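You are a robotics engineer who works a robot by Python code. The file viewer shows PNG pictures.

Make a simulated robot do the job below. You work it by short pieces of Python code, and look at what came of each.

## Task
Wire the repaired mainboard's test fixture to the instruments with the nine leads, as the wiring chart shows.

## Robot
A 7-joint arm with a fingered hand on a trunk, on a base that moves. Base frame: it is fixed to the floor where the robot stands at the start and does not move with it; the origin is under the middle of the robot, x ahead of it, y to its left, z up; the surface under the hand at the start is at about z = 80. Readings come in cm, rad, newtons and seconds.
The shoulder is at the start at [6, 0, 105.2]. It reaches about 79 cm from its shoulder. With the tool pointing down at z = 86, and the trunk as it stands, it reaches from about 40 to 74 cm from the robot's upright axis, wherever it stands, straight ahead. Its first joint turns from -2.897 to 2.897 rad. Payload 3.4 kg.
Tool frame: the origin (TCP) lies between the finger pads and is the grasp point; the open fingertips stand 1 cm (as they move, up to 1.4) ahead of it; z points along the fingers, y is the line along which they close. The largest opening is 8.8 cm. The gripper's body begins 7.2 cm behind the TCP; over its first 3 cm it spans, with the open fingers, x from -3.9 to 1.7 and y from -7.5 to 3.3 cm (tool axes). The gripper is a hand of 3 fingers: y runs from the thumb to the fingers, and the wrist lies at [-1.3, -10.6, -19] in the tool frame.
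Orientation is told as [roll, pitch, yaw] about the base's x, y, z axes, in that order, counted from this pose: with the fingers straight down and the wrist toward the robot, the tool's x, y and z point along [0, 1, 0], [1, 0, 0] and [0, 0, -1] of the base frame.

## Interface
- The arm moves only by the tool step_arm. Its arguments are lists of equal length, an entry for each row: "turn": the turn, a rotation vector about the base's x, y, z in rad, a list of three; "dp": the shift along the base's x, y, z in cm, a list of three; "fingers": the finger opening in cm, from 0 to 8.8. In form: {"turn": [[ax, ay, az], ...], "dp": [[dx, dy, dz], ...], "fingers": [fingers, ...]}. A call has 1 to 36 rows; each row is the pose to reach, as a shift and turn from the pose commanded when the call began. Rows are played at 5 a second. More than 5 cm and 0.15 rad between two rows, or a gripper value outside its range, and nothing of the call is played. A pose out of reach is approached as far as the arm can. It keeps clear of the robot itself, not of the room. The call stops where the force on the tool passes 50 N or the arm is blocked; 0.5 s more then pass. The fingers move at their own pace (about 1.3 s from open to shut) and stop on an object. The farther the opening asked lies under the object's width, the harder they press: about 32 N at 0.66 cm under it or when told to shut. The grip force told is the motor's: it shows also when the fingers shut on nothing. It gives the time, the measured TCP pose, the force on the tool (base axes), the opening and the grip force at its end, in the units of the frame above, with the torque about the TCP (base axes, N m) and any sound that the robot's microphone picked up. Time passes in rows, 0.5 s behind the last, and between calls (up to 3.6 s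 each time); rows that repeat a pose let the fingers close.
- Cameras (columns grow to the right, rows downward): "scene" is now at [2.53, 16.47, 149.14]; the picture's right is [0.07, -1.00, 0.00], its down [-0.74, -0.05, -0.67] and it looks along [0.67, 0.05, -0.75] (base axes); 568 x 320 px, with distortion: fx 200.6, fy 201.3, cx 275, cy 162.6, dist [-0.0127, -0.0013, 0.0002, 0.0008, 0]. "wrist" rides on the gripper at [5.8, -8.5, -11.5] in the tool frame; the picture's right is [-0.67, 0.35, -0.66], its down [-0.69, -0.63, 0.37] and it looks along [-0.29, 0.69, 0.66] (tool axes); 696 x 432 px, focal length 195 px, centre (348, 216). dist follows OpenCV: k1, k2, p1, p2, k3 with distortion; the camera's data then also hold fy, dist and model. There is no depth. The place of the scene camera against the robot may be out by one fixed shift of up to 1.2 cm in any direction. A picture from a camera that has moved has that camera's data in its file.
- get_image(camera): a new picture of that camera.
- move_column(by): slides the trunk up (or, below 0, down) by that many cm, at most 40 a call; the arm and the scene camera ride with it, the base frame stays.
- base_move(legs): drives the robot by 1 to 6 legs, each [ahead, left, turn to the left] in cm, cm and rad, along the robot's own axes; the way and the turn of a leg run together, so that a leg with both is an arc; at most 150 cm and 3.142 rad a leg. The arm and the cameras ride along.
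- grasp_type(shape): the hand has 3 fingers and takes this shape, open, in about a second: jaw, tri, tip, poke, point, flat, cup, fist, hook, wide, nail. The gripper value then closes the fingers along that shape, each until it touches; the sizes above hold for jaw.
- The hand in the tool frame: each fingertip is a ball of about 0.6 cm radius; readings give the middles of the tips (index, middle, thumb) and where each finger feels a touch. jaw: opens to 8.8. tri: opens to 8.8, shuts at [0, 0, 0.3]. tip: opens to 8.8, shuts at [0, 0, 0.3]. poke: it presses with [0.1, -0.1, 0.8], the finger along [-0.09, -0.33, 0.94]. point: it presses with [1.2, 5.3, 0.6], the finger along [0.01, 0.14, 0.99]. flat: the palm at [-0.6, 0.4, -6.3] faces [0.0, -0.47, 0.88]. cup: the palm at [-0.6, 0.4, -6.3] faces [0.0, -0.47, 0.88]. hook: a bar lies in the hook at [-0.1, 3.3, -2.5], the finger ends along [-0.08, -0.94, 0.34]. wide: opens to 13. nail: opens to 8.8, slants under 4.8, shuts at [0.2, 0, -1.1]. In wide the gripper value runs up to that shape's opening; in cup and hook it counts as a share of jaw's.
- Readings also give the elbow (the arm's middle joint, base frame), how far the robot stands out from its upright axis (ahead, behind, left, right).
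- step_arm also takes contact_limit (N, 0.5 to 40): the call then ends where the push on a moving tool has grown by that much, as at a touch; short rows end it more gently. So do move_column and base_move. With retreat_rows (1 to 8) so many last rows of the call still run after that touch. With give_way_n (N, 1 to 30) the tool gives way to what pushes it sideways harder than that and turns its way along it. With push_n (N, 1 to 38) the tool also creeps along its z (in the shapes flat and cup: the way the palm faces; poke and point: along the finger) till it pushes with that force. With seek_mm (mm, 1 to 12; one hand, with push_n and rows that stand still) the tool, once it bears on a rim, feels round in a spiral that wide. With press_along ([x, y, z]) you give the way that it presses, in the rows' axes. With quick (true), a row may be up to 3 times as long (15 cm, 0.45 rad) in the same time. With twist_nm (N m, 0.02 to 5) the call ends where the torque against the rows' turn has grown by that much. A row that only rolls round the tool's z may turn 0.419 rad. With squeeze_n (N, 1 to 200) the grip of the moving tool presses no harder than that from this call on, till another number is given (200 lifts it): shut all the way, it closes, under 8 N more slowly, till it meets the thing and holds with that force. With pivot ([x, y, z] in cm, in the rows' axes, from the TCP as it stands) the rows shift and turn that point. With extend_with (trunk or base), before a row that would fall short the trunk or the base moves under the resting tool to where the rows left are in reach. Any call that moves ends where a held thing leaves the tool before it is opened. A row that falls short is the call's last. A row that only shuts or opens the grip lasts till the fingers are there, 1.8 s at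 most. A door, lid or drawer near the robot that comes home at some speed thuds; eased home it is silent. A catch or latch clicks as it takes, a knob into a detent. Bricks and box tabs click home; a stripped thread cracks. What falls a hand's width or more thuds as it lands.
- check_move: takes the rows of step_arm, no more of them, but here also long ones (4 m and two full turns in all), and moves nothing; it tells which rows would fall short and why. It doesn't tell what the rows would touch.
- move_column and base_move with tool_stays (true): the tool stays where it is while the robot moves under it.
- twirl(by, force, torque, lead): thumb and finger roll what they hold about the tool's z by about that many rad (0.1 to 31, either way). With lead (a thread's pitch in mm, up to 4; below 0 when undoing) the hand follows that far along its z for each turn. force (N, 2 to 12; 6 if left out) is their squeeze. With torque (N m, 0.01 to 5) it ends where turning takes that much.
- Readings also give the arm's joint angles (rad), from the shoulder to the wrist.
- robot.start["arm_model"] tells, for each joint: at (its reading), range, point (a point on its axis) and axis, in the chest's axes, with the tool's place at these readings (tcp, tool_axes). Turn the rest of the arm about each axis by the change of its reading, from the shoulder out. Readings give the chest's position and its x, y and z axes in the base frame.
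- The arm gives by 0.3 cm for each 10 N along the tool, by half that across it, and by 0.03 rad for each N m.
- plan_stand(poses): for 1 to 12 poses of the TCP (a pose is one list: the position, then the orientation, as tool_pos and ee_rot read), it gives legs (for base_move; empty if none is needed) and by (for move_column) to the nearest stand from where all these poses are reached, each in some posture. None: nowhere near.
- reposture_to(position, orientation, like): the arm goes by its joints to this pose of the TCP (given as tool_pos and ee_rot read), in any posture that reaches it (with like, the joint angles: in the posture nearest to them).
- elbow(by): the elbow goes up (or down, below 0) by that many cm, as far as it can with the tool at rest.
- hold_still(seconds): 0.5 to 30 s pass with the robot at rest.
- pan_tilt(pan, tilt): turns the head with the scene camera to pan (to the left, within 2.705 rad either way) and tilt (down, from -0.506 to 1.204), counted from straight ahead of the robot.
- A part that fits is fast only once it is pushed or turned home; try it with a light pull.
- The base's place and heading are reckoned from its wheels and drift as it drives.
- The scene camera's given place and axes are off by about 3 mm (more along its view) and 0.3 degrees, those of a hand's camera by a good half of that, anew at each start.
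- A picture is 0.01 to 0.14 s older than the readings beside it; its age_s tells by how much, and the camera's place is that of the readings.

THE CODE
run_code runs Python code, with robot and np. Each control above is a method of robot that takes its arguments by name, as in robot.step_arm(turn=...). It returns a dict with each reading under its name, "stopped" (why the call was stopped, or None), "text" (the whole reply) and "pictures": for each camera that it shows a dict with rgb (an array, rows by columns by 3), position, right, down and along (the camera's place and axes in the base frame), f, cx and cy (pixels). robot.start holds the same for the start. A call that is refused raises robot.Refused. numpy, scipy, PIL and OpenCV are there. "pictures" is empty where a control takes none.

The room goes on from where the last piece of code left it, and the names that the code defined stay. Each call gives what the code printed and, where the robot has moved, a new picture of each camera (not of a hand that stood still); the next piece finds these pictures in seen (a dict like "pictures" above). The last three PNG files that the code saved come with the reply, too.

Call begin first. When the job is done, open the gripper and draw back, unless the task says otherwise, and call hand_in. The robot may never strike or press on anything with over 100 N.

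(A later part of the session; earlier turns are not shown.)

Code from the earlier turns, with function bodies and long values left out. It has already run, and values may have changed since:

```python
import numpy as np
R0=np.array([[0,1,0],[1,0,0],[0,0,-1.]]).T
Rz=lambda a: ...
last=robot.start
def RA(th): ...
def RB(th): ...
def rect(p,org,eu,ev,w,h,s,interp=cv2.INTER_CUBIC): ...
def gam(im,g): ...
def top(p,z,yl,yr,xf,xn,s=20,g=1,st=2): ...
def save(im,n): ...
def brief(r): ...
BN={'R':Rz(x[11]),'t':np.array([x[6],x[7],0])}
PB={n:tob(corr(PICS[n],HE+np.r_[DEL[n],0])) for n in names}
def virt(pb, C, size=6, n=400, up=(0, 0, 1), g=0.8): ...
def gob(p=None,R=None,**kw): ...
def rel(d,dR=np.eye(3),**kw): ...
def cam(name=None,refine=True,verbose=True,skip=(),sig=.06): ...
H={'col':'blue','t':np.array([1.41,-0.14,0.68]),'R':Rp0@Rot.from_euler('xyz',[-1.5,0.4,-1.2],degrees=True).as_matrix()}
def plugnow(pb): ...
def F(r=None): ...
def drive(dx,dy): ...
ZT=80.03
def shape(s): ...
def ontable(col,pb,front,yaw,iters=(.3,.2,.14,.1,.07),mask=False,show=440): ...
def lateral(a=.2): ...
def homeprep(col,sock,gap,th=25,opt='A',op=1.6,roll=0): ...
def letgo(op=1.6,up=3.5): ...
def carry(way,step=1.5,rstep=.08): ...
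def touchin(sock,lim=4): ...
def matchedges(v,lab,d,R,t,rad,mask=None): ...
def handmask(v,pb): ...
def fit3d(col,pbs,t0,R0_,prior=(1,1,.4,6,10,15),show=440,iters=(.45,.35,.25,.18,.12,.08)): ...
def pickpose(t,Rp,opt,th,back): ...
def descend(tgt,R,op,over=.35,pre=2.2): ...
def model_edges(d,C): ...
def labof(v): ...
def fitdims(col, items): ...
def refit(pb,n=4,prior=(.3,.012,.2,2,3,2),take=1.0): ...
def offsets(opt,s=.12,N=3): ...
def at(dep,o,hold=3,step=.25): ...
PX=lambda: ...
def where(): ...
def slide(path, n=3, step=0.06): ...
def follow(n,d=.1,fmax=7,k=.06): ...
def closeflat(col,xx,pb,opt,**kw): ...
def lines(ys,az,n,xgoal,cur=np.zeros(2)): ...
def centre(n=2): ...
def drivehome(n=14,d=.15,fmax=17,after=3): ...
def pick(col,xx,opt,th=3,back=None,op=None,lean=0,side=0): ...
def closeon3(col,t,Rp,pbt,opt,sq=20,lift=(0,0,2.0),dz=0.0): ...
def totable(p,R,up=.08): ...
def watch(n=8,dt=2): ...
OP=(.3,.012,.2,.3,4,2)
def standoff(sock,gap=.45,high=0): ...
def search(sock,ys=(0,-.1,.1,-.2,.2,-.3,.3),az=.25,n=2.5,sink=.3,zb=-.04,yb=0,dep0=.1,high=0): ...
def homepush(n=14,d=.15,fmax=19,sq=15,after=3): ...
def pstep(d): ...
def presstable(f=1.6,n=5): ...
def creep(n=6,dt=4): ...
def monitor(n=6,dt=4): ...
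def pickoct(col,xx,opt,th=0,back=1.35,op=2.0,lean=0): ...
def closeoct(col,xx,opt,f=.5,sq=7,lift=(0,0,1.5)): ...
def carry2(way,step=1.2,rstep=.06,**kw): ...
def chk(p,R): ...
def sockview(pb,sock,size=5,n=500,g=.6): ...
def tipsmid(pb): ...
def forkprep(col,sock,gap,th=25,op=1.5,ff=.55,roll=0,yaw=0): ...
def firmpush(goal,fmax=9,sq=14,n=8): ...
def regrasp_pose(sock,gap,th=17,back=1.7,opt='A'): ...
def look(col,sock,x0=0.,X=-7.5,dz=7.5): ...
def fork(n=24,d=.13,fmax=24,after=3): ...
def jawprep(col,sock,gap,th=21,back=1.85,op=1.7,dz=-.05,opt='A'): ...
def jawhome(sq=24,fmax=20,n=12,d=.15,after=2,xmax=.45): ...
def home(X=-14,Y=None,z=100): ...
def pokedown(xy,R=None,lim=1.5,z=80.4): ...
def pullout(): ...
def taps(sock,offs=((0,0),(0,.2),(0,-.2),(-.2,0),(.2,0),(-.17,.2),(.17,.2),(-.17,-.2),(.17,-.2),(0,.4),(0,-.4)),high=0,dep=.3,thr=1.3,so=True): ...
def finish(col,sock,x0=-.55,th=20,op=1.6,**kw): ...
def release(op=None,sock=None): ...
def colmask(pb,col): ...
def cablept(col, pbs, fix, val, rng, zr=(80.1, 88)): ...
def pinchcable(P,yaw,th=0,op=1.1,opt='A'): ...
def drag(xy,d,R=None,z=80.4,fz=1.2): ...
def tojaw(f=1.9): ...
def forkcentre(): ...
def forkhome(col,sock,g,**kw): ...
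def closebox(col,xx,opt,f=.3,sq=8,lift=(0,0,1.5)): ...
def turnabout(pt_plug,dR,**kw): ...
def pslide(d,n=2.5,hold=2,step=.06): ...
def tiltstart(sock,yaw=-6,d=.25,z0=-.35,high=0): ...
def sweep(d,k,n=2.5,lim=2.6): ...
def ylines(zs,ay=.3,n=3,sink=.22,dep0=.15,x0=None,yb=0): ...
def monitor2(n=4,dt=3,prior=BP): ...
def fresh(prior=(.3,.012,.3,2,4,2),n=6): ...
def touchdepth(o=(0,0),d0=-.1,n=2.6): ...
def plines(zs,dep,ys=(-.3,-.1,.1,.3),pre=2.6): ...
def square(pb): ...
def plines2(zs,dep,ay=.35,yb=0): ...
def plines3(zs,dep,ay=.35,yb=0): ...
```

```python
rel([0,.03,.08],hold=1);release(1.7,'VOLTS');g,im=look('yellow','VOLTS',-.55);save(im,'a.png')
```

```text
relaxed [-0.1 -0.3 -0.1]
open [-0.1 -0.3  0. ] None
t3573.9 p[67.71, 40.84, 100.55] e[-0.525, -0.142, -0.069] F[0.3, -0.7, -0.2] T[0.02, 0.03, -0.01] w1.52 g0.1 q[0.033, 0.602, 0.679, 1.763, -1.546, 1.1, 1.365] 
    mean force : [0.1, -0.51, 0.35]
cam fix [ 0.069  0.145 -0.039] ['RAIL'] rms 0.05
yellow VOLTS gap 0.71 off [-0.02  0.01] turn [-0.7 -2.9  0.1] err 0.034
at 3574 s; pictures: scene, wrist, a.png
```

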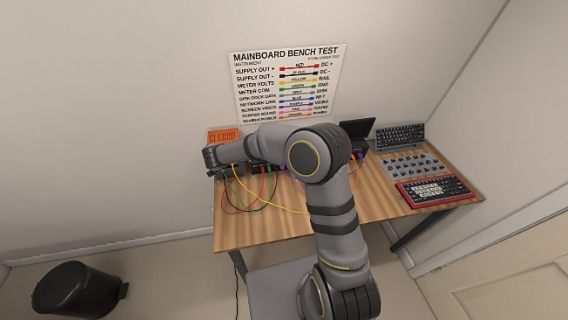

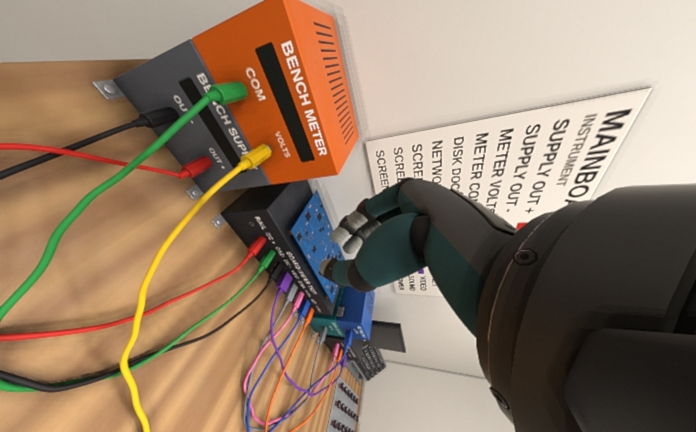

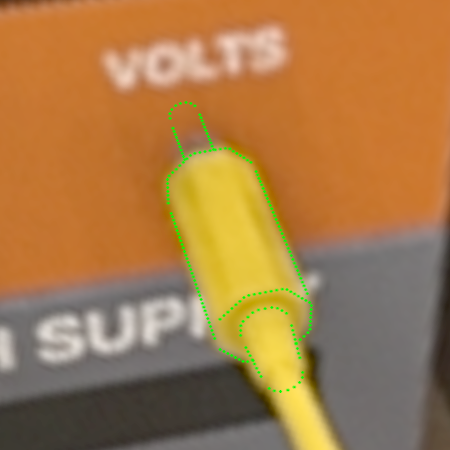

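```python
def jawhome2(sq=20,fmax=18,n=12,d=.15,after=2,xmax=.45):
    rel([0,0,0],hold=1,squeeze_n=sq);k=None
    for i in range(n):
        r=rel([d,0,0],hold=1);w=where();print(i,w.round(2),F(),r['ft_torque'],r['gripper_width'],r['gripper_force'],r.get('heard',''))
        if 'heard' in r and k is None:k=i
        if -F()[0]>fmax or abs(F()[2])>4.5 or r['stopped'] or w[0]>xmax or (k is not None and i>=k+after):break
    f=F();rel([max(-.8,f[0]*.045),0,0],step=.25,hold=1,squeeze_n=7);print('eased',F(),where());return k is not None
if jawprep('yellow','VOLTS',g,th=15,op=1.7,dz=-.15):
    centre(1);sn=jawhome2();print(sn)
    release(1.7);g,im=look('yellow','VOLTS',-.2);save(im,'a.png')
```

```text
t3577.3 p[71.45, 47.48, 98.21] e[-0.259, 0.003, 1.508] F[0.1, 0.9, -0.3] T[-0.01, -0.01, 0.0] w1.52 g0.0 q[0.567, 1.279, 1.396, 1.346, -0.878, 0.871, -1.018] 
cam fix [-0.095  0.245 -0.036] ['RAIL'] rms 0.02
cam fix [ 0.019  0.075 -0.002] ['RAIL'] rms 0.01
err [-0.03 -0.04  0.  ]
grip 0.78 6.9 [[0.51, 0.39, 0.3], [-0.98, 0.58, 0.44], [0.0, -0.78, 0.18]] [ 0.2  0.4 -0. ]
cam fix [0.023 0.073 0.001] ['RAIL'] rms 0.01
[-1.812 -0.065  0.575]
centre [-0.3  0.8  0. ] -> [0.2 0.3 0.3]
0 [-0.63 47.83 93.24] [-1.3 -0.4  0. ] [0.01, 0.01, 0.02] 0.71 19.8 
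1 [-0.55 47.86 93.19] [-3.7 -1.3  0.4] [-0.02, -0.01, -0.02] 0.71 20.0 
2 [-0.48 47.85 93.15] [-5.   0.3 -0.4] [0.02, 0.01, 0.02] 0.71 20.4 
3 [-0.4  47.88 93.24] [-8.1 -0.4 -0.6] [0.0, 0.01, 0.02] 0.71 19.8 
4 [-0.32 47.88 93.22] [-8.6 -0.7 -0.3] [0.02, 0.05, -0.01] 0.71 20.0 
5 [-0.28 47.91 93.19] [-9.3  0.2  0.5] [0.0, 0.01, 0.06] 0.71 20.1 
6 [-0.18 47.93 93.14] [-12.6  -1.   -0.1] [-0.02, 0.04, 0.02] 0.71 19.9 
7 [ 0.13 47.88 93.17] [-8.4 -0.8  0. ] [0.01, -0.01, 0.0] 0.69 20.1 snap
8 [ 0.18 47.88 93.21] [-10.6  -0.9  -0.4] [0.0, -0.03, 0.01] 0.72 20.0 
9 [ 0.22 47.88 93.21] [-13.7  -1.2   0.3] [-0.02, 0.01, 0.0] 0.72 20.7 
eased [-3.6  0.7  1.6] [ 0.096 47.85  93.252]
True
relaxed [-1.7 -0.2  1.1]
open [-0.2  0.3  0.3] None
t3605.1 p[67.57, 40.98, 100.64] e[-0.525, -0.142, -0.062] F[0.2, -0.5, 0.0] T[0.0, 0.01, 0.0] w1.75 g0.0 q[-0.014, 0.578, 0.616, 1.766, -1.517, 1.066, 1.361] 
    mean force : [0.14, -0.26, 0.6]
yellow VOLTS gap 0.1 off [-0.13  0.04] turn [-0.3 -0.2  1. ] err 0.036
at 3605 s; pictures: scene, wrist, a.png
```

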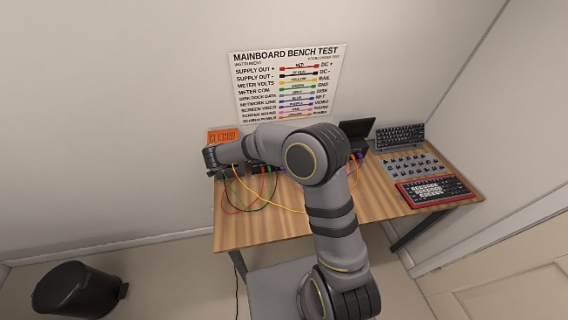

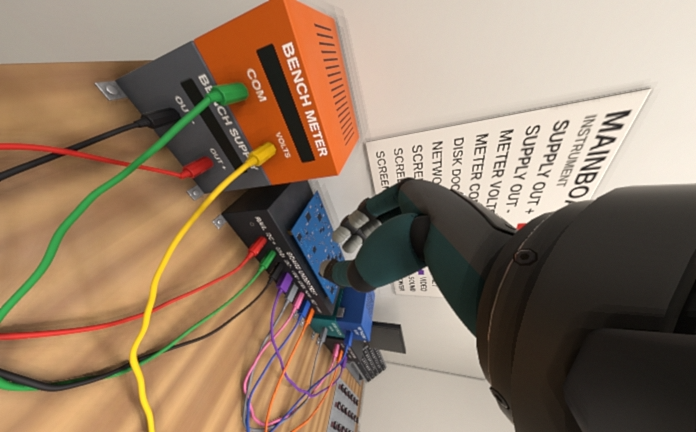

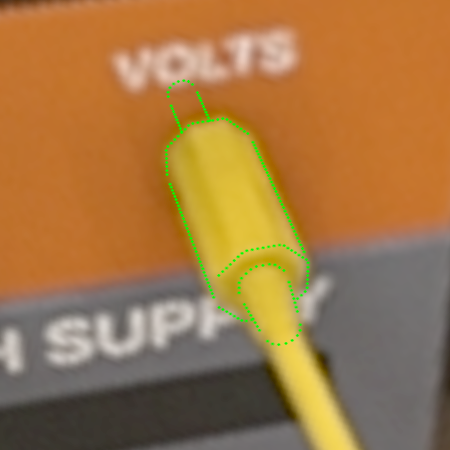

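```python
gob([-12,30,100],R0);brief(gob([-21,8,94],R0,hold=3));pb=cam('o');save(top(pb,ZT+.5,44,-4,-2,-34,s=22,g=.8,st=2),'a.png')
```

```text
t3609.9 p[51.96, 8.9, 93.86] e[-0.003, 0.001, -0.064] F[-0.3, -0.4, 0.1] T[0.01, 0.01, 0.0] w1.75 g0.0 q[1.857, 0.646, 1.204, 2.25, -0.798, 0.192, -0.077] 
    mean force : [-0.04, -0.16, -0.07]
cam fix [-0.009  0.054  0.055] ['RAIL'] rms 0.03
at 3610 s; pictures: scene, wrist, a.png
```

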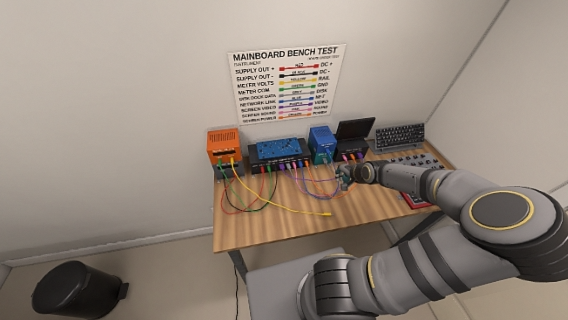

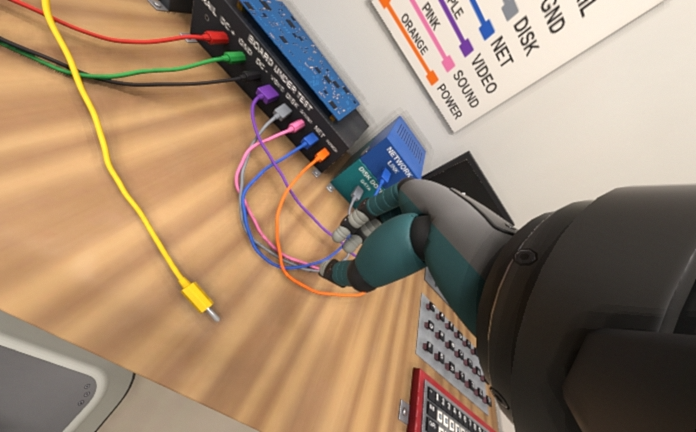

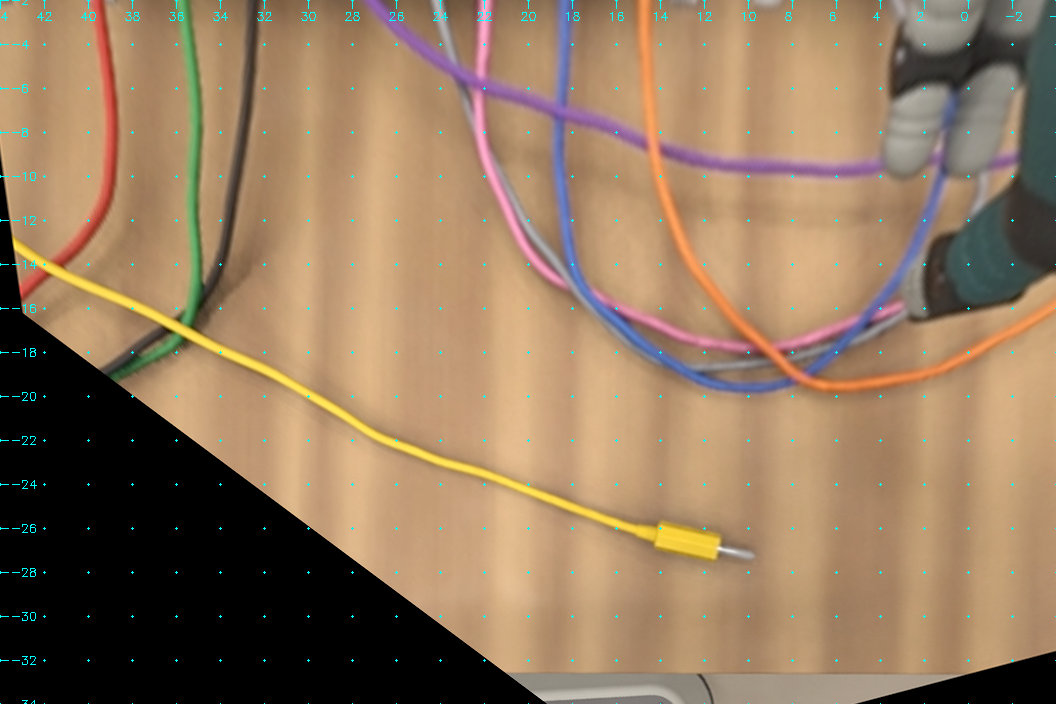

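```python
xx,im=ontable('yellow',pb,[-26.85,11.3],-101)
home(X=-14,Y=28,z=104);drive(-4.5,0)
gob([-12,33,93],R0,hold=3);pb=cam('r',sig=.15)
print(chk([-26.5,13,86],Rz(xx[3])@RA(1)))
brief(gob([-26.5,12.5,87],Rz(xx[3])@RA(1),f=1.9,hold=3));pb=cam('o');xx,im0=ontable('yellow',pb,xx,xx[3]);save(im0,'b.png')
```

```text
yellow on table [ -26.85   11.38   80.03 -100.84] err 0.046
t3616.2 p[60.4, 28.33, 104.0] e[-0.005, 0.001, -0.064] F[-0.9, 0.2, 0.4] T[0.02, 0.0, -0.03] w1.75 g0.1 q[0.454, -0.003, 0.396, 2.183, 0.0, 0.316, -0.003] 
base [8.51, 30.12, -0.009] None [52.0, 27.2, 25.6, 25.7]
cam fix [0.1   0.199 0.071] ['RAIL'] rms 0.01
every row is in reach
fingertips at the last pose, as now bent (base frame): [[48.4, 14.4, 85.9], [48.0, 13.0, 86.0], [45.5, 14.7, 85.9]]
t3622.1 p[46.79, 13.88, 87.25] e[-0.013, -0.003, -0.255] F[-0.1, 0.0, 0.2] T[0.05, -0.02, 0.0] w1.89 g0.1 q[0.024, 0.456, -0.545, 2.431, -0.796, -0.485, 0.648] 
    mean force : [0.01, 0.0, -0.21]
yellow on table [ -26.88   11.28   80.03 -102.57] err 0.044
at 3622 s; pictures: scene, wrist, b.png
```

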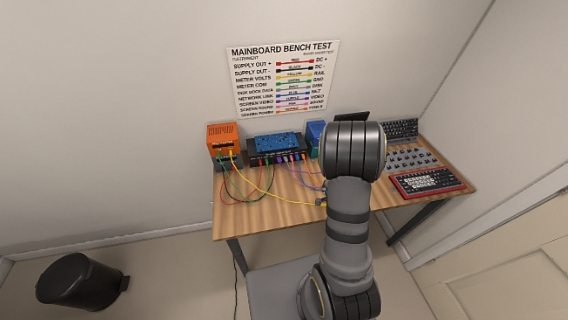

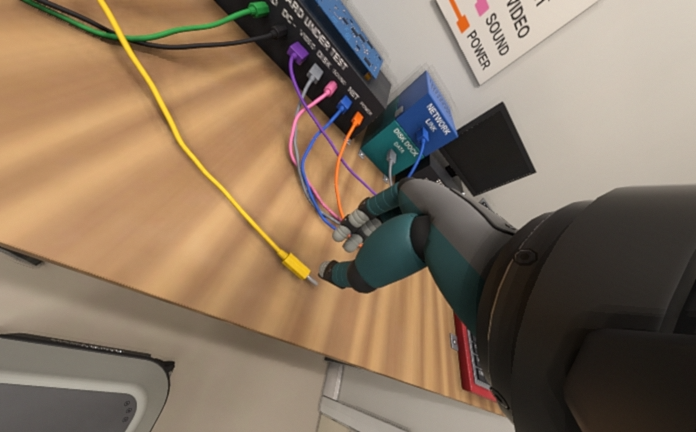

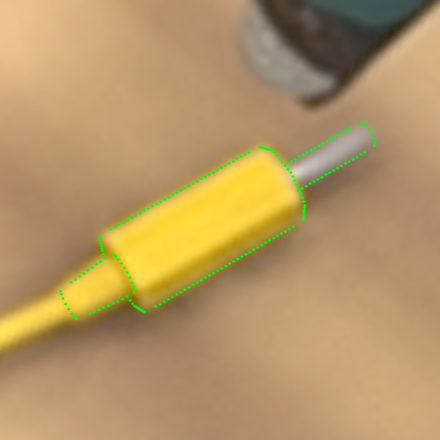

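```python
x3,im=pickoct('yellow',xx,'A',th=0,back=1.75,op=1.9);save(im,'a.png')
```

```text
t3622.9 p[46.89, 14.26, 86.25] e[0.002, -0.003, -0.289] F[0.3, -0.5, 0.0] T[0.02, 0.0, 0.01] w1.89 g0.1 q[0.007, 0.506, -0.536, 2.428, -0.71, -0.513, 0.634] 
STOPPED: stopped in row 12: the force on the tool changed by as much as was asked; the commanded pose now lies on the row's line, as far along as the tool got []
t3628.9 p[46.93, 14.11, 81.03] e[0.002, -0.002, -0.289] F[0.1, -0.2, 1.7] T[0.0, 0.04, 0.01] w1.92 g0.0 q[0.0, 0.756, -0.518, 2.354, -0.576, -0.672, 0.597] STOP: stopped in row 12: the force on the tool changed by as much as was asked; the commanded pose now lies on the row's line, as far along as the tool got
    touch : [None, None, [0.31, -1.9, 0.99]]
    stopped in row 12 : the force on the tool changed by as much as was asked; the commanded pose now lies on the row's line, as far along as the tool got
tool [-26.618  12.802  80.942] aim [-26.5    12.985  81.13 ]
yellow on table [ -26.99   11.25   80.03 -103.31] err 0.037
pressed [-0.  -0.4  5.6] 1.24 [[0.44, 0.62, 0.27], [-0.94, 0.64, 0.3], [0.27, -1.33, 0.92]] tp [-26.7   12.87  81.14] tips [[-25.45, 13.1, 80.8], [-25.81, 11.66, 80.84], [-27.76, 13.15, 80.97]]
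yellow on table [ -26.92   11.2    80.03 -103.34] err 0.029
plug in tool [-1.68  0.16  0.51]
at 3636 s; pictures: scene, wrist, a.png
```

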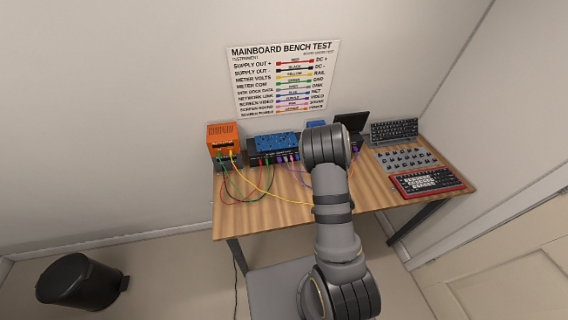

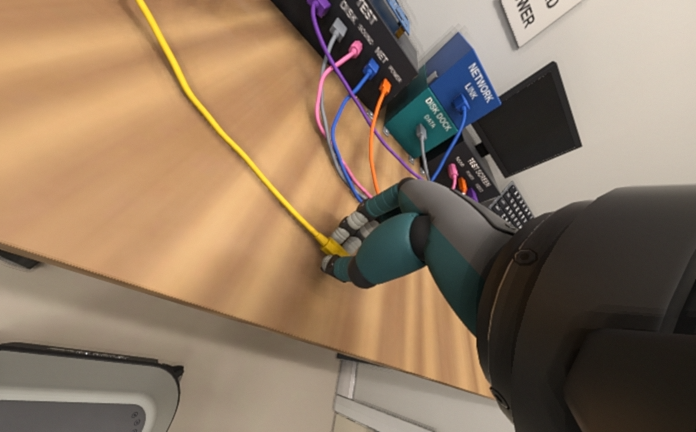

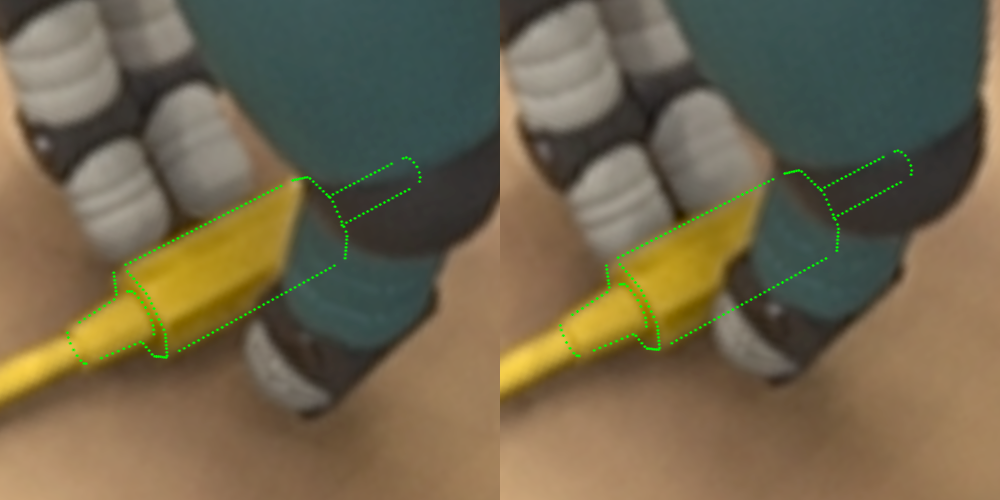

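```python
x3[3]=-102.8
im=closeoct('yellow',x3,'A',f=.3,sq=8);H['roll']=0;H['pitch']=0;H['R0']=H['R'].copy();save(im,'a.png');print(H['t'],H['R'].round(3),last['fingertips'])
```

```text
t3638.0 p[46.88, 14.16, 81.0] e[0.002, -0.003, -0.289] F[0.7, -0.4, 5.6] T[0.03, -0.05, -0.04] w1.16 g8.2 q[0.002, 0.757, -0.518, 2.356, -0.572, -0.677, 0.592] 
    mean force : [-0.07, -0.61, 4.95]
    touch : [[0.62, 0.72, 0.46], [-0.9, 0.67, 0.31], [0.05, -0.66, 0.32]]
tp [-26.69  12.87  81.1 ] tips [[-25.52, 13.1, 80.81], [-25.79, 11.66, 80.81], [-27.66, 13.1, 80.93]]
t3639.3 p[46.94, 14.14, 82.35] e[0.002, -0.003, -0.289] F[-0.3, -0.3, -0.1] T[0.04, 0.02, 0.02] w1.11 g7.3 q[-0.003, 0.693, -0.527, 2.377, -0.606, -0.637, 0.602] 
    touch : [[0.48, 0.73, 0.27], [-0.91, 0.69, 0.29], [0.01, -0.59, 0.21]]
expected [-1.68  0.15  0.47]
touch [[0.49, 0.7, 0.28], [-0.86, 0.72, 0.3], [0.02, -0.6, 0.21]] w 1.11
in hand: shift [-0.03  0.    0.15] roll,pitch,yaw [-0.  -0.8 -1.1] front [-1.65  0.01  0.32] err 0.038
[-1.653  0.014  0.32 ] [[-1.    -0.022  0.014]
 [-0.022  1.     0.004]
 [-0.014  0.003 -1.   ]] [[0.49, 1.09, 0.3], [-0.98, 1.14, 0.3], [0.02, -1.0, 0.17]]
at 3641 s; pictures: scene, wrist, a.png
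```

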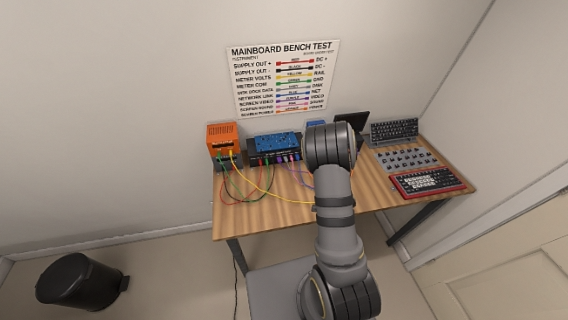

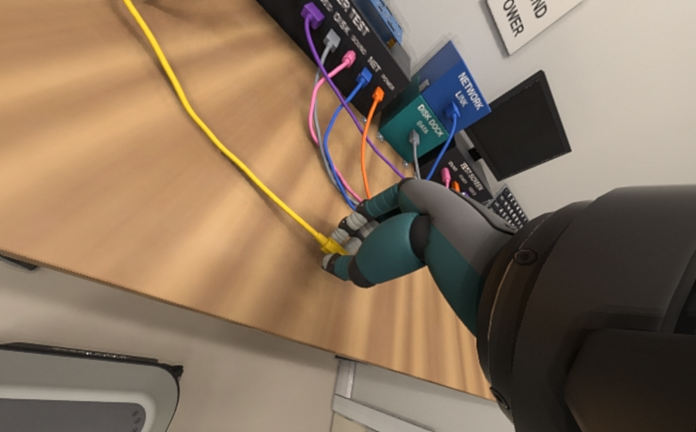

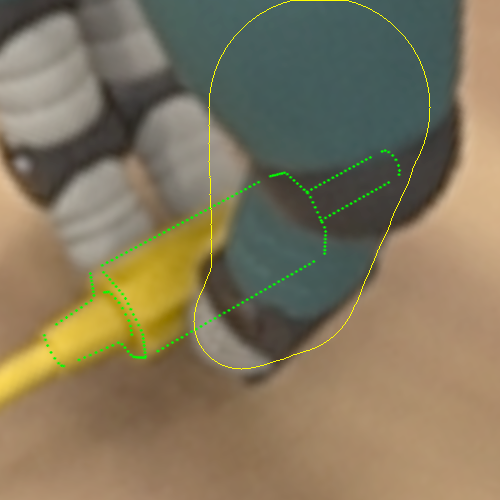

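```python
ok=carry2([(-24,12,84.5,-90),(-18,15,87.5,-55)],contact_limit=3);print(ok)
if ok:
    drive(4.5,0);r=rel([0,0,0],hold=1);print(r.get('touch'))
    ok=carry2([(-11,22,88.5,-20),(-8,31,88,-5)],contact_limit=3);print(ok)
```

```text
(-24, 12, 84.5, -90) F [-0.5  0.4  0.5] w 1.11 8.4 q [0.094, 0.627, -0.483, 2.283, -0.995, -0.623, 0.7]
(-18, 15, 87.5, -55) F [-1.   0.4  0.4] w 1.26 8.2 q [0.126, 0.689, -0.468, 1.951, -1.688, -0.841, 0.909]
True
base [12.93, 29.8, -0.008] None [51.0, 25.9, 25.6, 25.7]
[[0.55, 0.78, 0.28], [-0.96, 0.71, 0.29], [0.02, -0.53, 0.24]]
(-11, 22, 88.5, -20) F [0.6 0.2 0.4] w 1.26 8.1 q [0.059, 0.789, -0.428, 1.674, -2.016, -1.121, 0.848]
(-8, 31, 88, -5) F [ 0.6  0.4 -0.1] w 1.1 8.4 q [-0.073, 0.894, -0.361, 1.47, -2.091, -1.168, 0.908]
True
at 3657 s; pictures: scene, wrist
```

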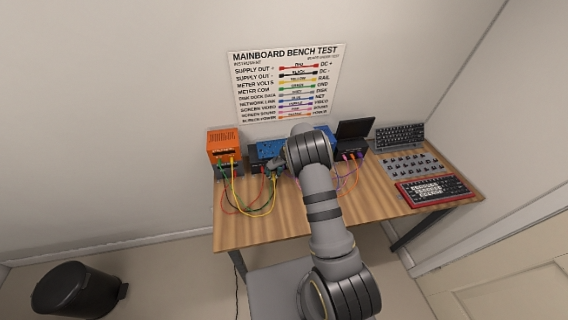

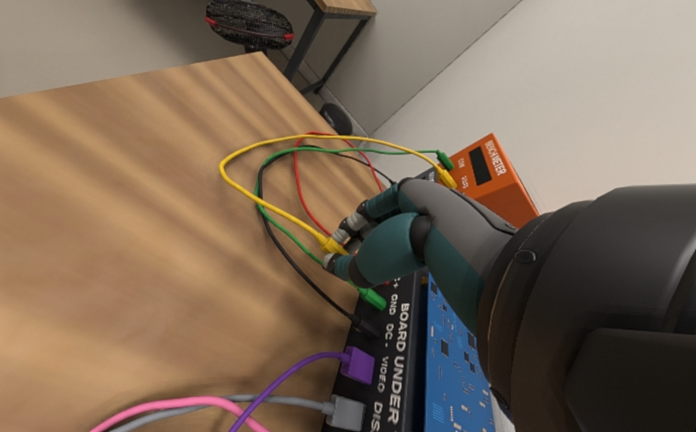

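```python
ok=carry2([(-6.5,38.4,87,0,2),(-5.5,38.6,85.3,0,3)],contact_limit=3);print(ok)
if ok:
    save(fresh(OP,4),'a.png');pb=cam('v',sig=.15);print(plugnow(pb));pb=cam('v');print(plugnow(pb))
```

```text
(-6.5, 38.4, 87, 0, 2) F [ 0.5  0.3 -0.7] w 1.1 8.5 q [-0.182, 0.956, -0.312, 1.375, -2.077, -1.114, 0.956]
(-5.5, 38.6, 85.3, 0, 3) F [ 0.1 -0.4  0.4] w 1.1 8.6 q [-0.169, 1.023, -0.3, 1.312, -2.056, -1.093, 0.937]
True
touch [[0.49, 0.66, 0.37], [-0.9, 0.73, 0.3], [0.03, -0.6, 0.26]] w 1.06
in hand: shift [-0.    0.    0.09] roll,pitch,yaw [-0.  -1.9  0.5] front [-1.65 -0.03  0.23] err 0.016
[-1.65 -0.03  0.23] [-0.  -1.9  0.5] [[0.49, 1.09, 0.3], [-0.93, 1.13, 0.28], [0.02, -1.0, 0.17]]
cam fix [-0.042  0.199  0.13 ] ['RAIL'] rms 0.01
(array([-5.562, 38.992, 85.556]), array([ 0.08 , -4.929,  0.333]))
cam fix [-0.058  0.181  0.139] ['RAIL'] rms 0.03
(array([-5.579, 38.978, 85.568]), array([ 0.095, -4.936,  0.342]))
at 3664 s; pictures: scene, wrist, a.png
```

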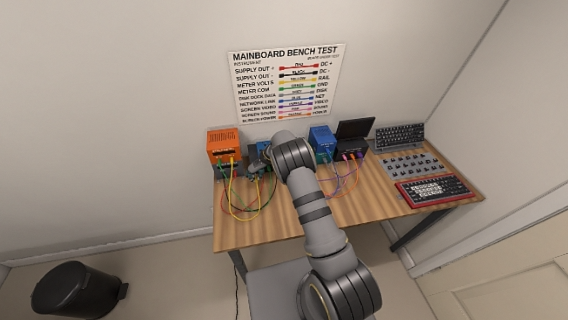

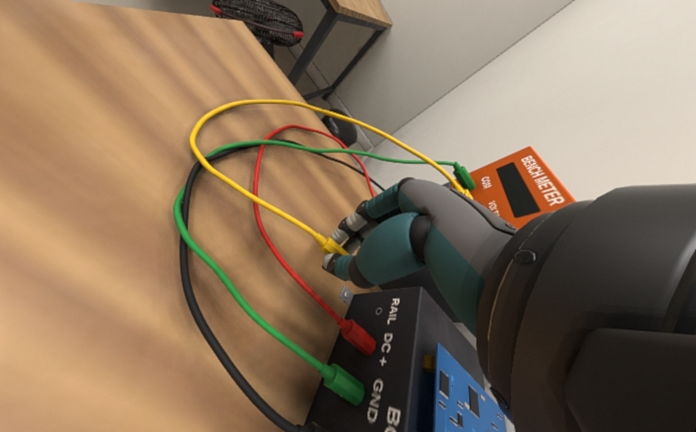

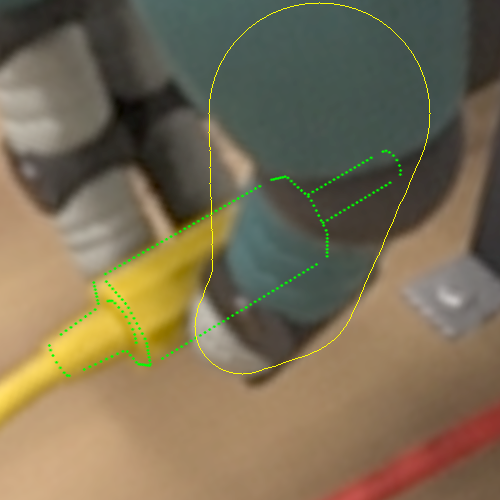

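```python
BN['t']=BN['t']-BN['R']@np.array([.04,.27,0]);H['pitch']=3.5
print(taps('RAIL',offs=((0,-.08),(0,-.28),(0,.12),(-.2,-.08),(.2,-.08),(-.17,-.28),(.17,-.28),(-.17,.12),(.17,.12))));print(last.get('touch'))
```

```text
cam fix [-0.005  0.043  0.026] ['RAIL'] rms 0.02
move [ 3.41 -0.69 -0.8 ]
standoff (array([-1.981, 38.396, 84.706]), array([-0.113, -3.511,  0.161])) F [-0.4  0.2  0.1] [[0.47, 0.73, 0.31], [-0.97, 0.73, 0.27], [-0.03, -0.59, 0.24]]
[ 0.   -0.08] [-1.38 38.31 84.52] [-0.7  0.  -0.3] 1.09
True
[[0.53, 0.68, 0.31], [-0.99, 0.75, 0.35], [0.01, -0.63, 0.23]]
at 3671 s; pictures: scene, wrist
```

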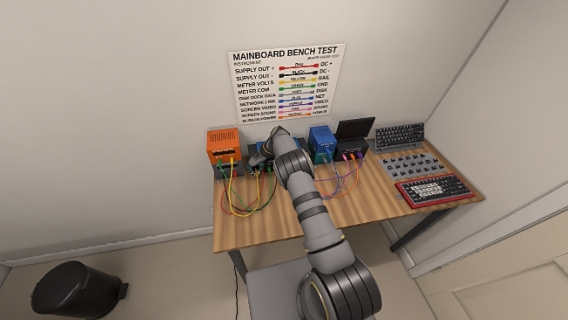

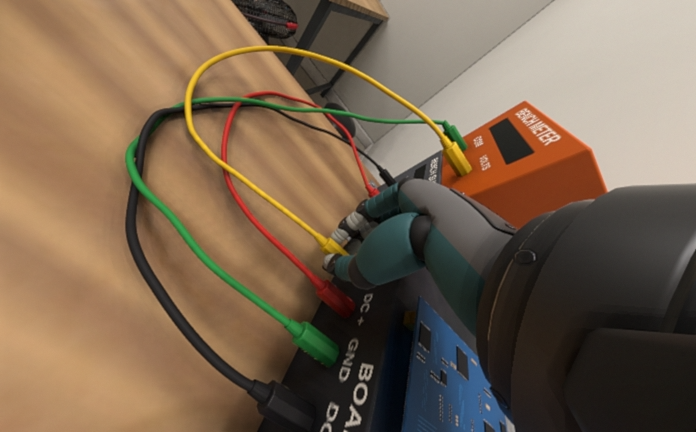

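```python
firmpush(-.6,fmax=7,sq=11,n=7);o=lateral(.22);print(where(),last.get('touch'),last['ft_torque'])
```

```text
0 [-1.19 38.38 84.58] [-0.5 -0.1 -0.2] [-0.03, -0.02, 0.01] 0.98 11.0 
1 [-1.14 38.4  84.55] [-2.4  0.4 -0.5] [-0.03, 0.04, 0.02] 0.98 11.4 
2 [-0.96 38.46 84.53] [-3.   0.5  0.4] [0.01, 0.02, 0.02] 0.98 11.5 
3 [-0.8  38.38 84.55] [-5.5  1.  -0.3] [0.03, 0.01, 0.0] 0.98 10.9 
4 [-0.73 38.4  84.46] [-3.9  1.1  0.1] [-0.01, 0.02, 0.0] 1.02 11.2 
5 [-0.5  38.41 84.47] [-3.5  0.5  0.5] [0.02, 0.0, 0.01] 1.03 10.9 
eased [-0.6 -0.  -0.3] [-0.62  38.425 84.59 ]
Y+,Y-,Z+,Z-,0: [-0.1 -1.4 -0.1] [-1.1  1.6 -0.1] [-0.9 -0.2 -1. ] [0.5 0.6 2.6] [ 0.4  0.4 -0.2]
[-0.563 38.229 84.571] [[0.52, 0.68, 0.39], [-1.0, 0.72, 0.28], [-0.05, -0.55, 0.33]] [-0.03, 0.02, 0.02]
at 3682 s; pictures: scene, wrist
```

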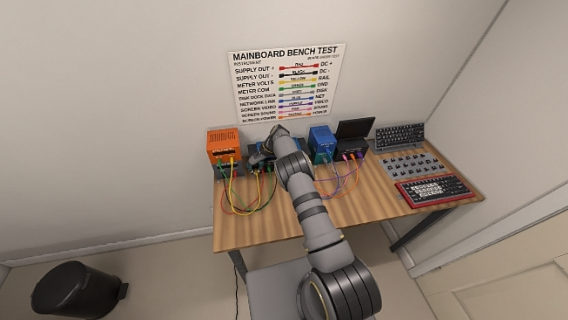

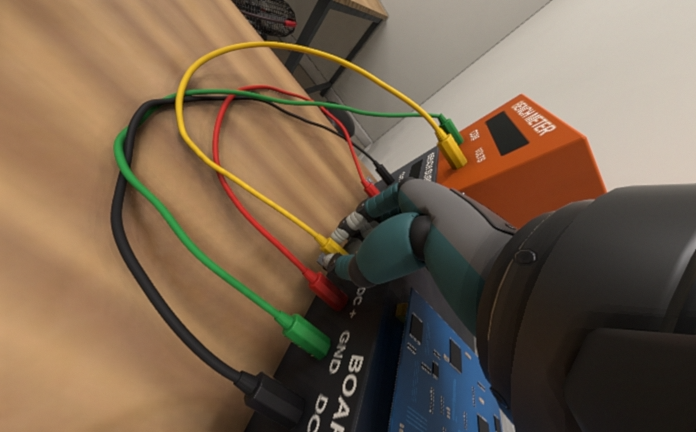

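```python
rel([0,.02,.06],hold=1);sn=jawhome2(sq=20,fmax=16,n=11,after=1,xmax=.55);print(sn)
```

```text
0 [-0.47 38.32 84.76] [-1.4  0.2 -1.1] [0.02, 0.0, 0.0] 0.96 19.6 
1 [-0.48 38.47 84.77] [-4.7  0.6 -0.4] [-0.01, 0.0, -0.01] 0.96 20.4 
2 [-0.41 38.39 84.68] [-4.9 -0.7  0. ] [0.01, 0.04, 0.01] 0.96 19.9 
3 [-0.28 38.38 84.65] [-7.4  1.3  0.9] [0.01, -0.01, 0.02] 0.9 20.1 
4 [-0.21 38.43 84.73] [-10.1   0.5   0.4] [-0.01, 0.05, 0.08] 0.85 19.8 
5 [-0.16 38.38 84.71] [-11.6   0.2   1.6] [0.02, 0.07, 0.08] 0.86 20.2 
6 [-0.06 38.4  84.77] [-14.    0.4   1.9] [0.03, 0.03, 0.06] 0.86 20.0 
7 [ 0.2  38.51 84.76] [-10.   -0.8   1.4] [-0.01, 0.06, 0.03] 0.86 20.2 snap
8 [ 0.41 38.39 84.77] [-9.2 -0.1  0.9] [-0.02, 0.01, 0.0] 0.87 20.0 
eased [-4.  -1.   0.6] [ 0.25  38.373 84.71 ]
True
at 3690 s; pictures: scene, wrist
```

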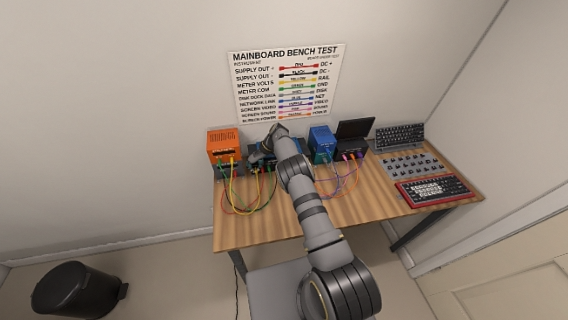

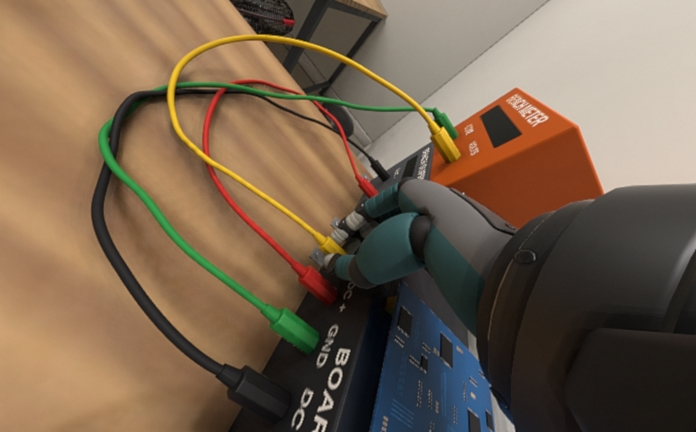

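```python
release(1.6,'RAIL');g,im=look('yellow','RAIL',-.2);save(im,'a.png')
pb=PB['v1'];save(virt(pb,[-1.5,33.5,84.5],14,900,g=.7)[0],'b.png')
```

```text
relaxed [0.2 0.9 1.2]
open [0.  0.2 0.4] None
t3699.8 p[66.88, 31.29, 91.92] e[-0.522, -0.144, -0.065] F[0.2, 1.0, 0.8] T[0.03, -0.03, 0.0] w1.65 g0.0 q[-1.201, 1.007, -1.065, 1.972, -0.175, 0.073, 0.712] 
    mean force : [0.31, -0.41, 0.62]
yellow RAIL gap 0.06 off [-0.02  0.04] turn [ 0.8 -3.1  2.1] err 0.071
at 3700 s; pictures: scene, wrist, a.png, b.png
```

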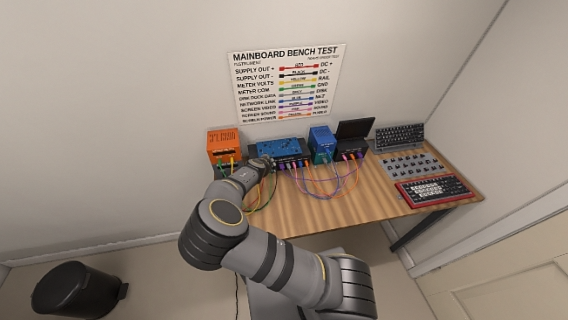

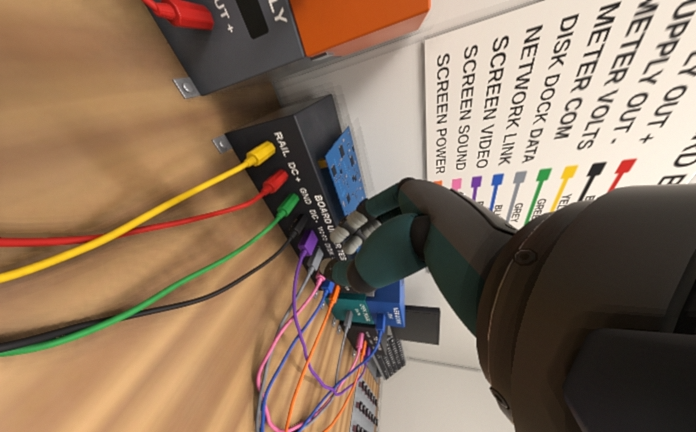

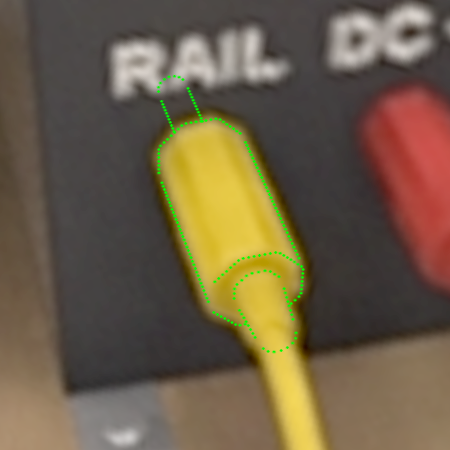

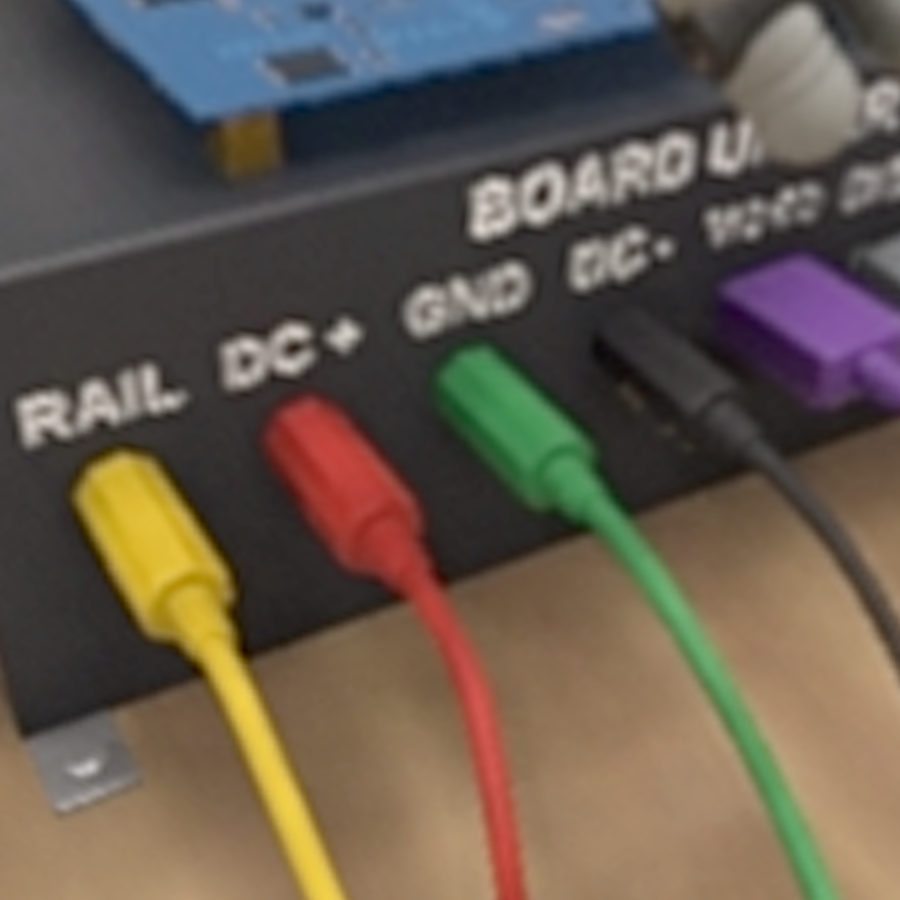

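```python
gob([-10,28,95],R0);ims=[]
for Y in(29,17):
    brief(gob([-7.3,Y,90],RB(0),hold=3));pb=cam(refine=False);print(pb['position'])
    ims.append(gam(rect(pb,(1.2,Y+12,84.6),(0,-1,0),(-1,0,0),17,7,60),.6))
save(np.vstack(ims),'a.png')
```

```text
t3704.8 p[66.9, 28.78, 89.76] e[0.002, -0.006, -1.637] F[-0.4, 0.5, -0.3] T[0.01, -0.02, 0.01] w1.65 g0.1 q[-0.778, 1.112, -0.894, 1.379, 0.169, 1.065, 1.724] 
    mean force : [0.21, 0.15, -0.22]
[ -1.646  38.015 101.501]
t3706.6 p[66.16, 16.75, 90.0] e[0.0, -0.006, -1.635] F[-0.2, 0.1, -0.5] T[-0.01, -0.05, -0.01] w1.65 g0.0 q[-0.583, 1.072, -0.923, 1.489, 0.168, 0.866, 1.513] 
    mean force : [0.36, -0.11, 0.14]
[ -1.917  25.78  101.621]
at 3707 s; pictures: scene, wrist, a.png
```

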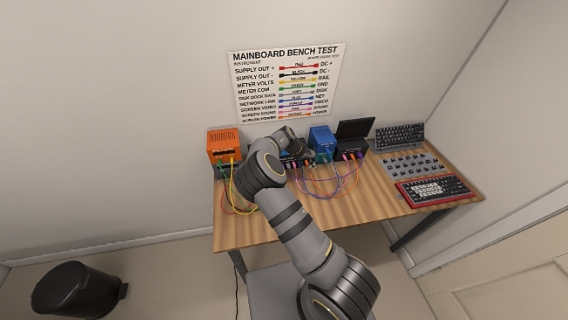

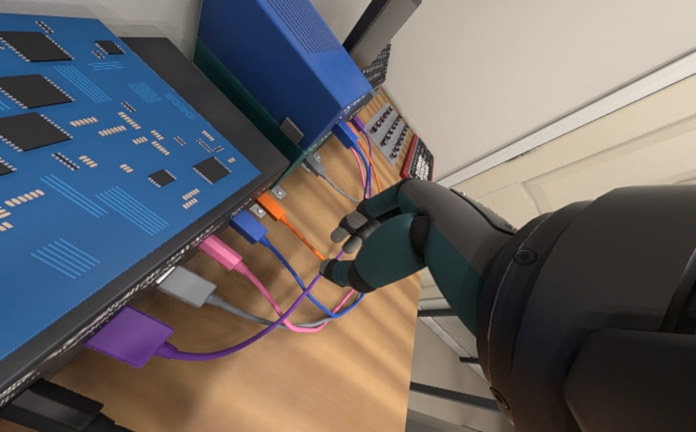

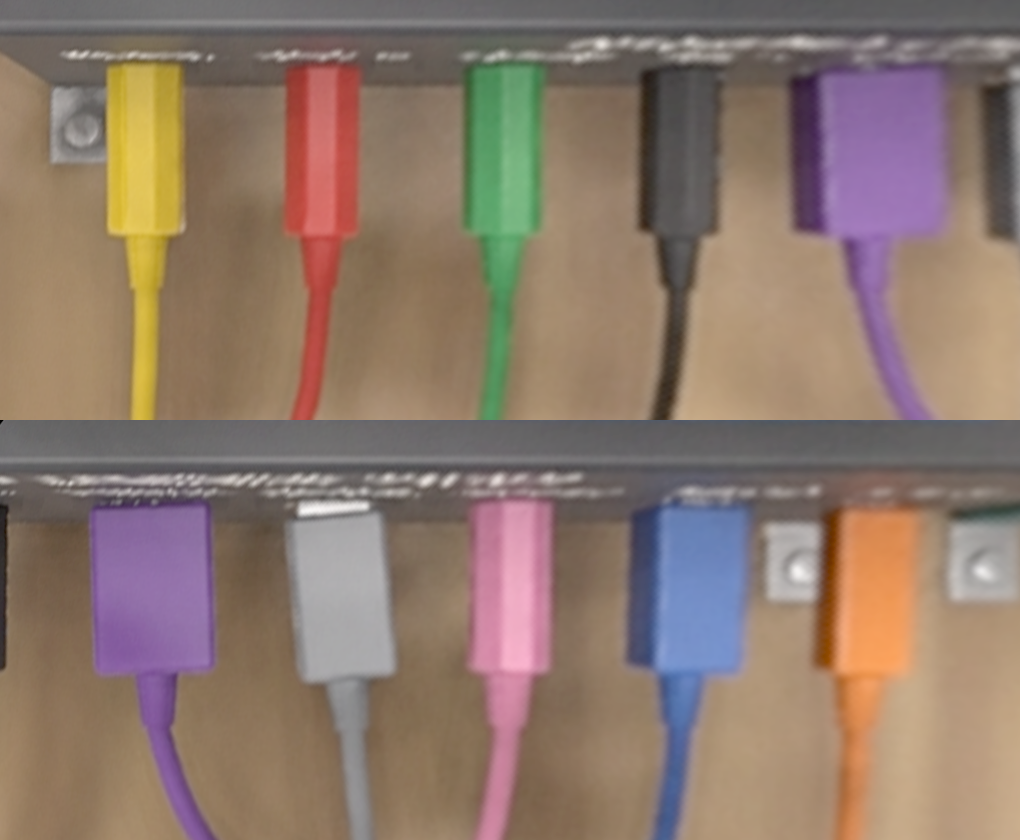

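```python
gob([-9,17,96.5],RB(0));brief(gob([-8.3,5,96.5],RB(0),hold=3,contact_limit=5));pb=cam(refine=False);print(pb['position'])
a=gam(rect(pb,(1.2,8.4,84.6),(0,-1,0),(-1,0,0),6,7,60),.6);b=gam(rect(pb,(1.2,8.4,90.8),(0,-1,0),(-1,0,0),6,7,60),.6)
brief(gob([-8.6,-8,96.5],RB(0),contact_limit=5));brief(gob([-8.6,-13,92],RB(0),hold=3,contact_limit=5));pb=cam(refine=False);print(pb['position'])
c=gam(rect(pb,(1.2,-2.6,84.6),(0,-1,0),(-1,0,0),12,7,60),.6)
save(np.vstack([np.hstack([a,b]),c]),'a.png')
```

```text
t3713.3 p[64.34, 4.8, 96.32] e[-0.001, -0.004, -1.635] F[0.3, 0.6, 0.4] T[0.0, -0.01, -0.01] w1.65 g0.0 q[-0.332, 0.939, -0.955, 1.463, 0.124, 0.826, 1.253] 
    mean force : [0.18, 0.21, -0.06]
[ -2.833  13.913 107.901]
t3719.1 p[63.39, -8.09, 96.54] e[-0.001, -0.003, -1.635] F[-0.2, -0.1, 0.8] T[-0.02, 0.0, 0.0] w1.65 g0.1 q[0.087, 1.045, -0.85, 1.145, 0.175, 0.826, 1.038] 
t3722.6 p[62.97, -13.11, 91.89] e[-0.001, -0.003, -1.635] F[0.9, 0.7, -0.5] T[-0.05, -0.01, -0.02] w1.65 g0.1 q[0.269, 1.215, -0.792, 0.939, 0.208, 0.801, 1.016] 
    mean force : [0.28, 0.03, 0.09]
[ -2.988  -4.117 103.541]
at 3723 s; pictures: scene, wrist, a.png
```

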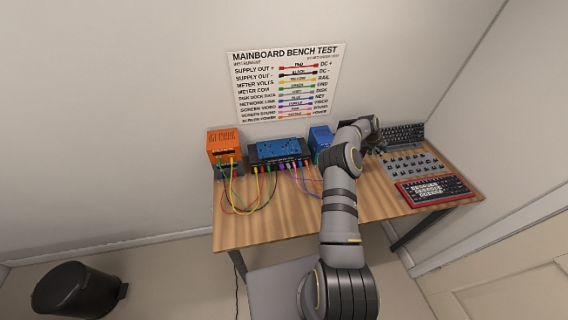

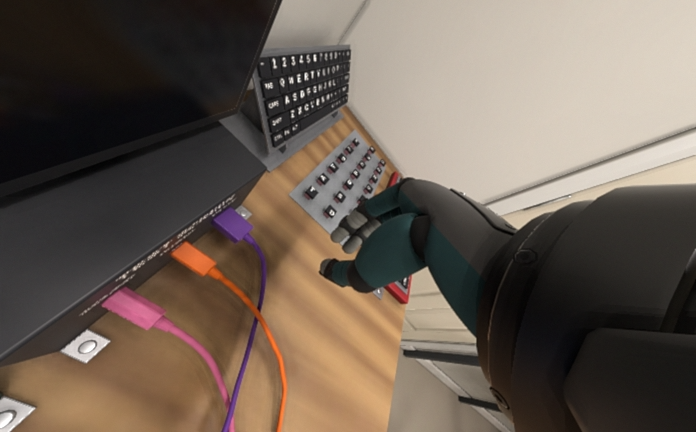

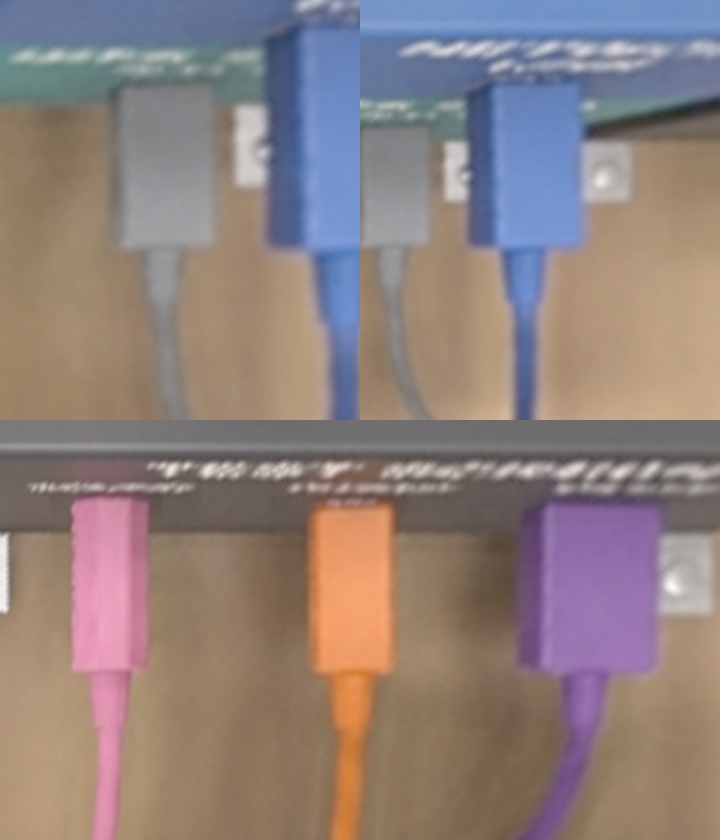

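```python
gob([-12,-10,98],RB(0));gob([-14,15,100],RB(0));home(X=-14,Y=25,z=102)
ok=forkprep('grey','DISK',.4,th=25,op=1.5,ff=.55);print(ok)
pb=cam(refine=False);save(virt(pb,[-2.5,23.4,84.5],8,600,g=.7)[0],'a.png')
```

```text
t3732.4 p[60.15, 25.26, 102.09] e[0.0, -0.003, -0.068] F[0.3, 0.6, -0.1] T[-0.03, 0.0, -0.04] w1.66 g0.2 q[-0.059, 0.042, -0.218, 2.199, 0.272, 0.265, -0.34] 
t3735.7 p[68.43, 22.9, 90.07] e[-0.432, 0.007, 1.502] F[-0.6, -0.3, -0.2] T[0.01, 0.01, -0.02] w1.66 g0.0 q[0.478, 0.803, 0.14, 1.564, 0.908, 0.86, -2.691] 
err [-0.07  0.21 -0.05]
fork 0.2 0.6 [[0.01, 0.32, 0.62], None, [0.09, -0.23, 0.47]] [-0.4 -0.1  0.4]
True
at 3746 s; pictures: scene, wrist, a.png
```

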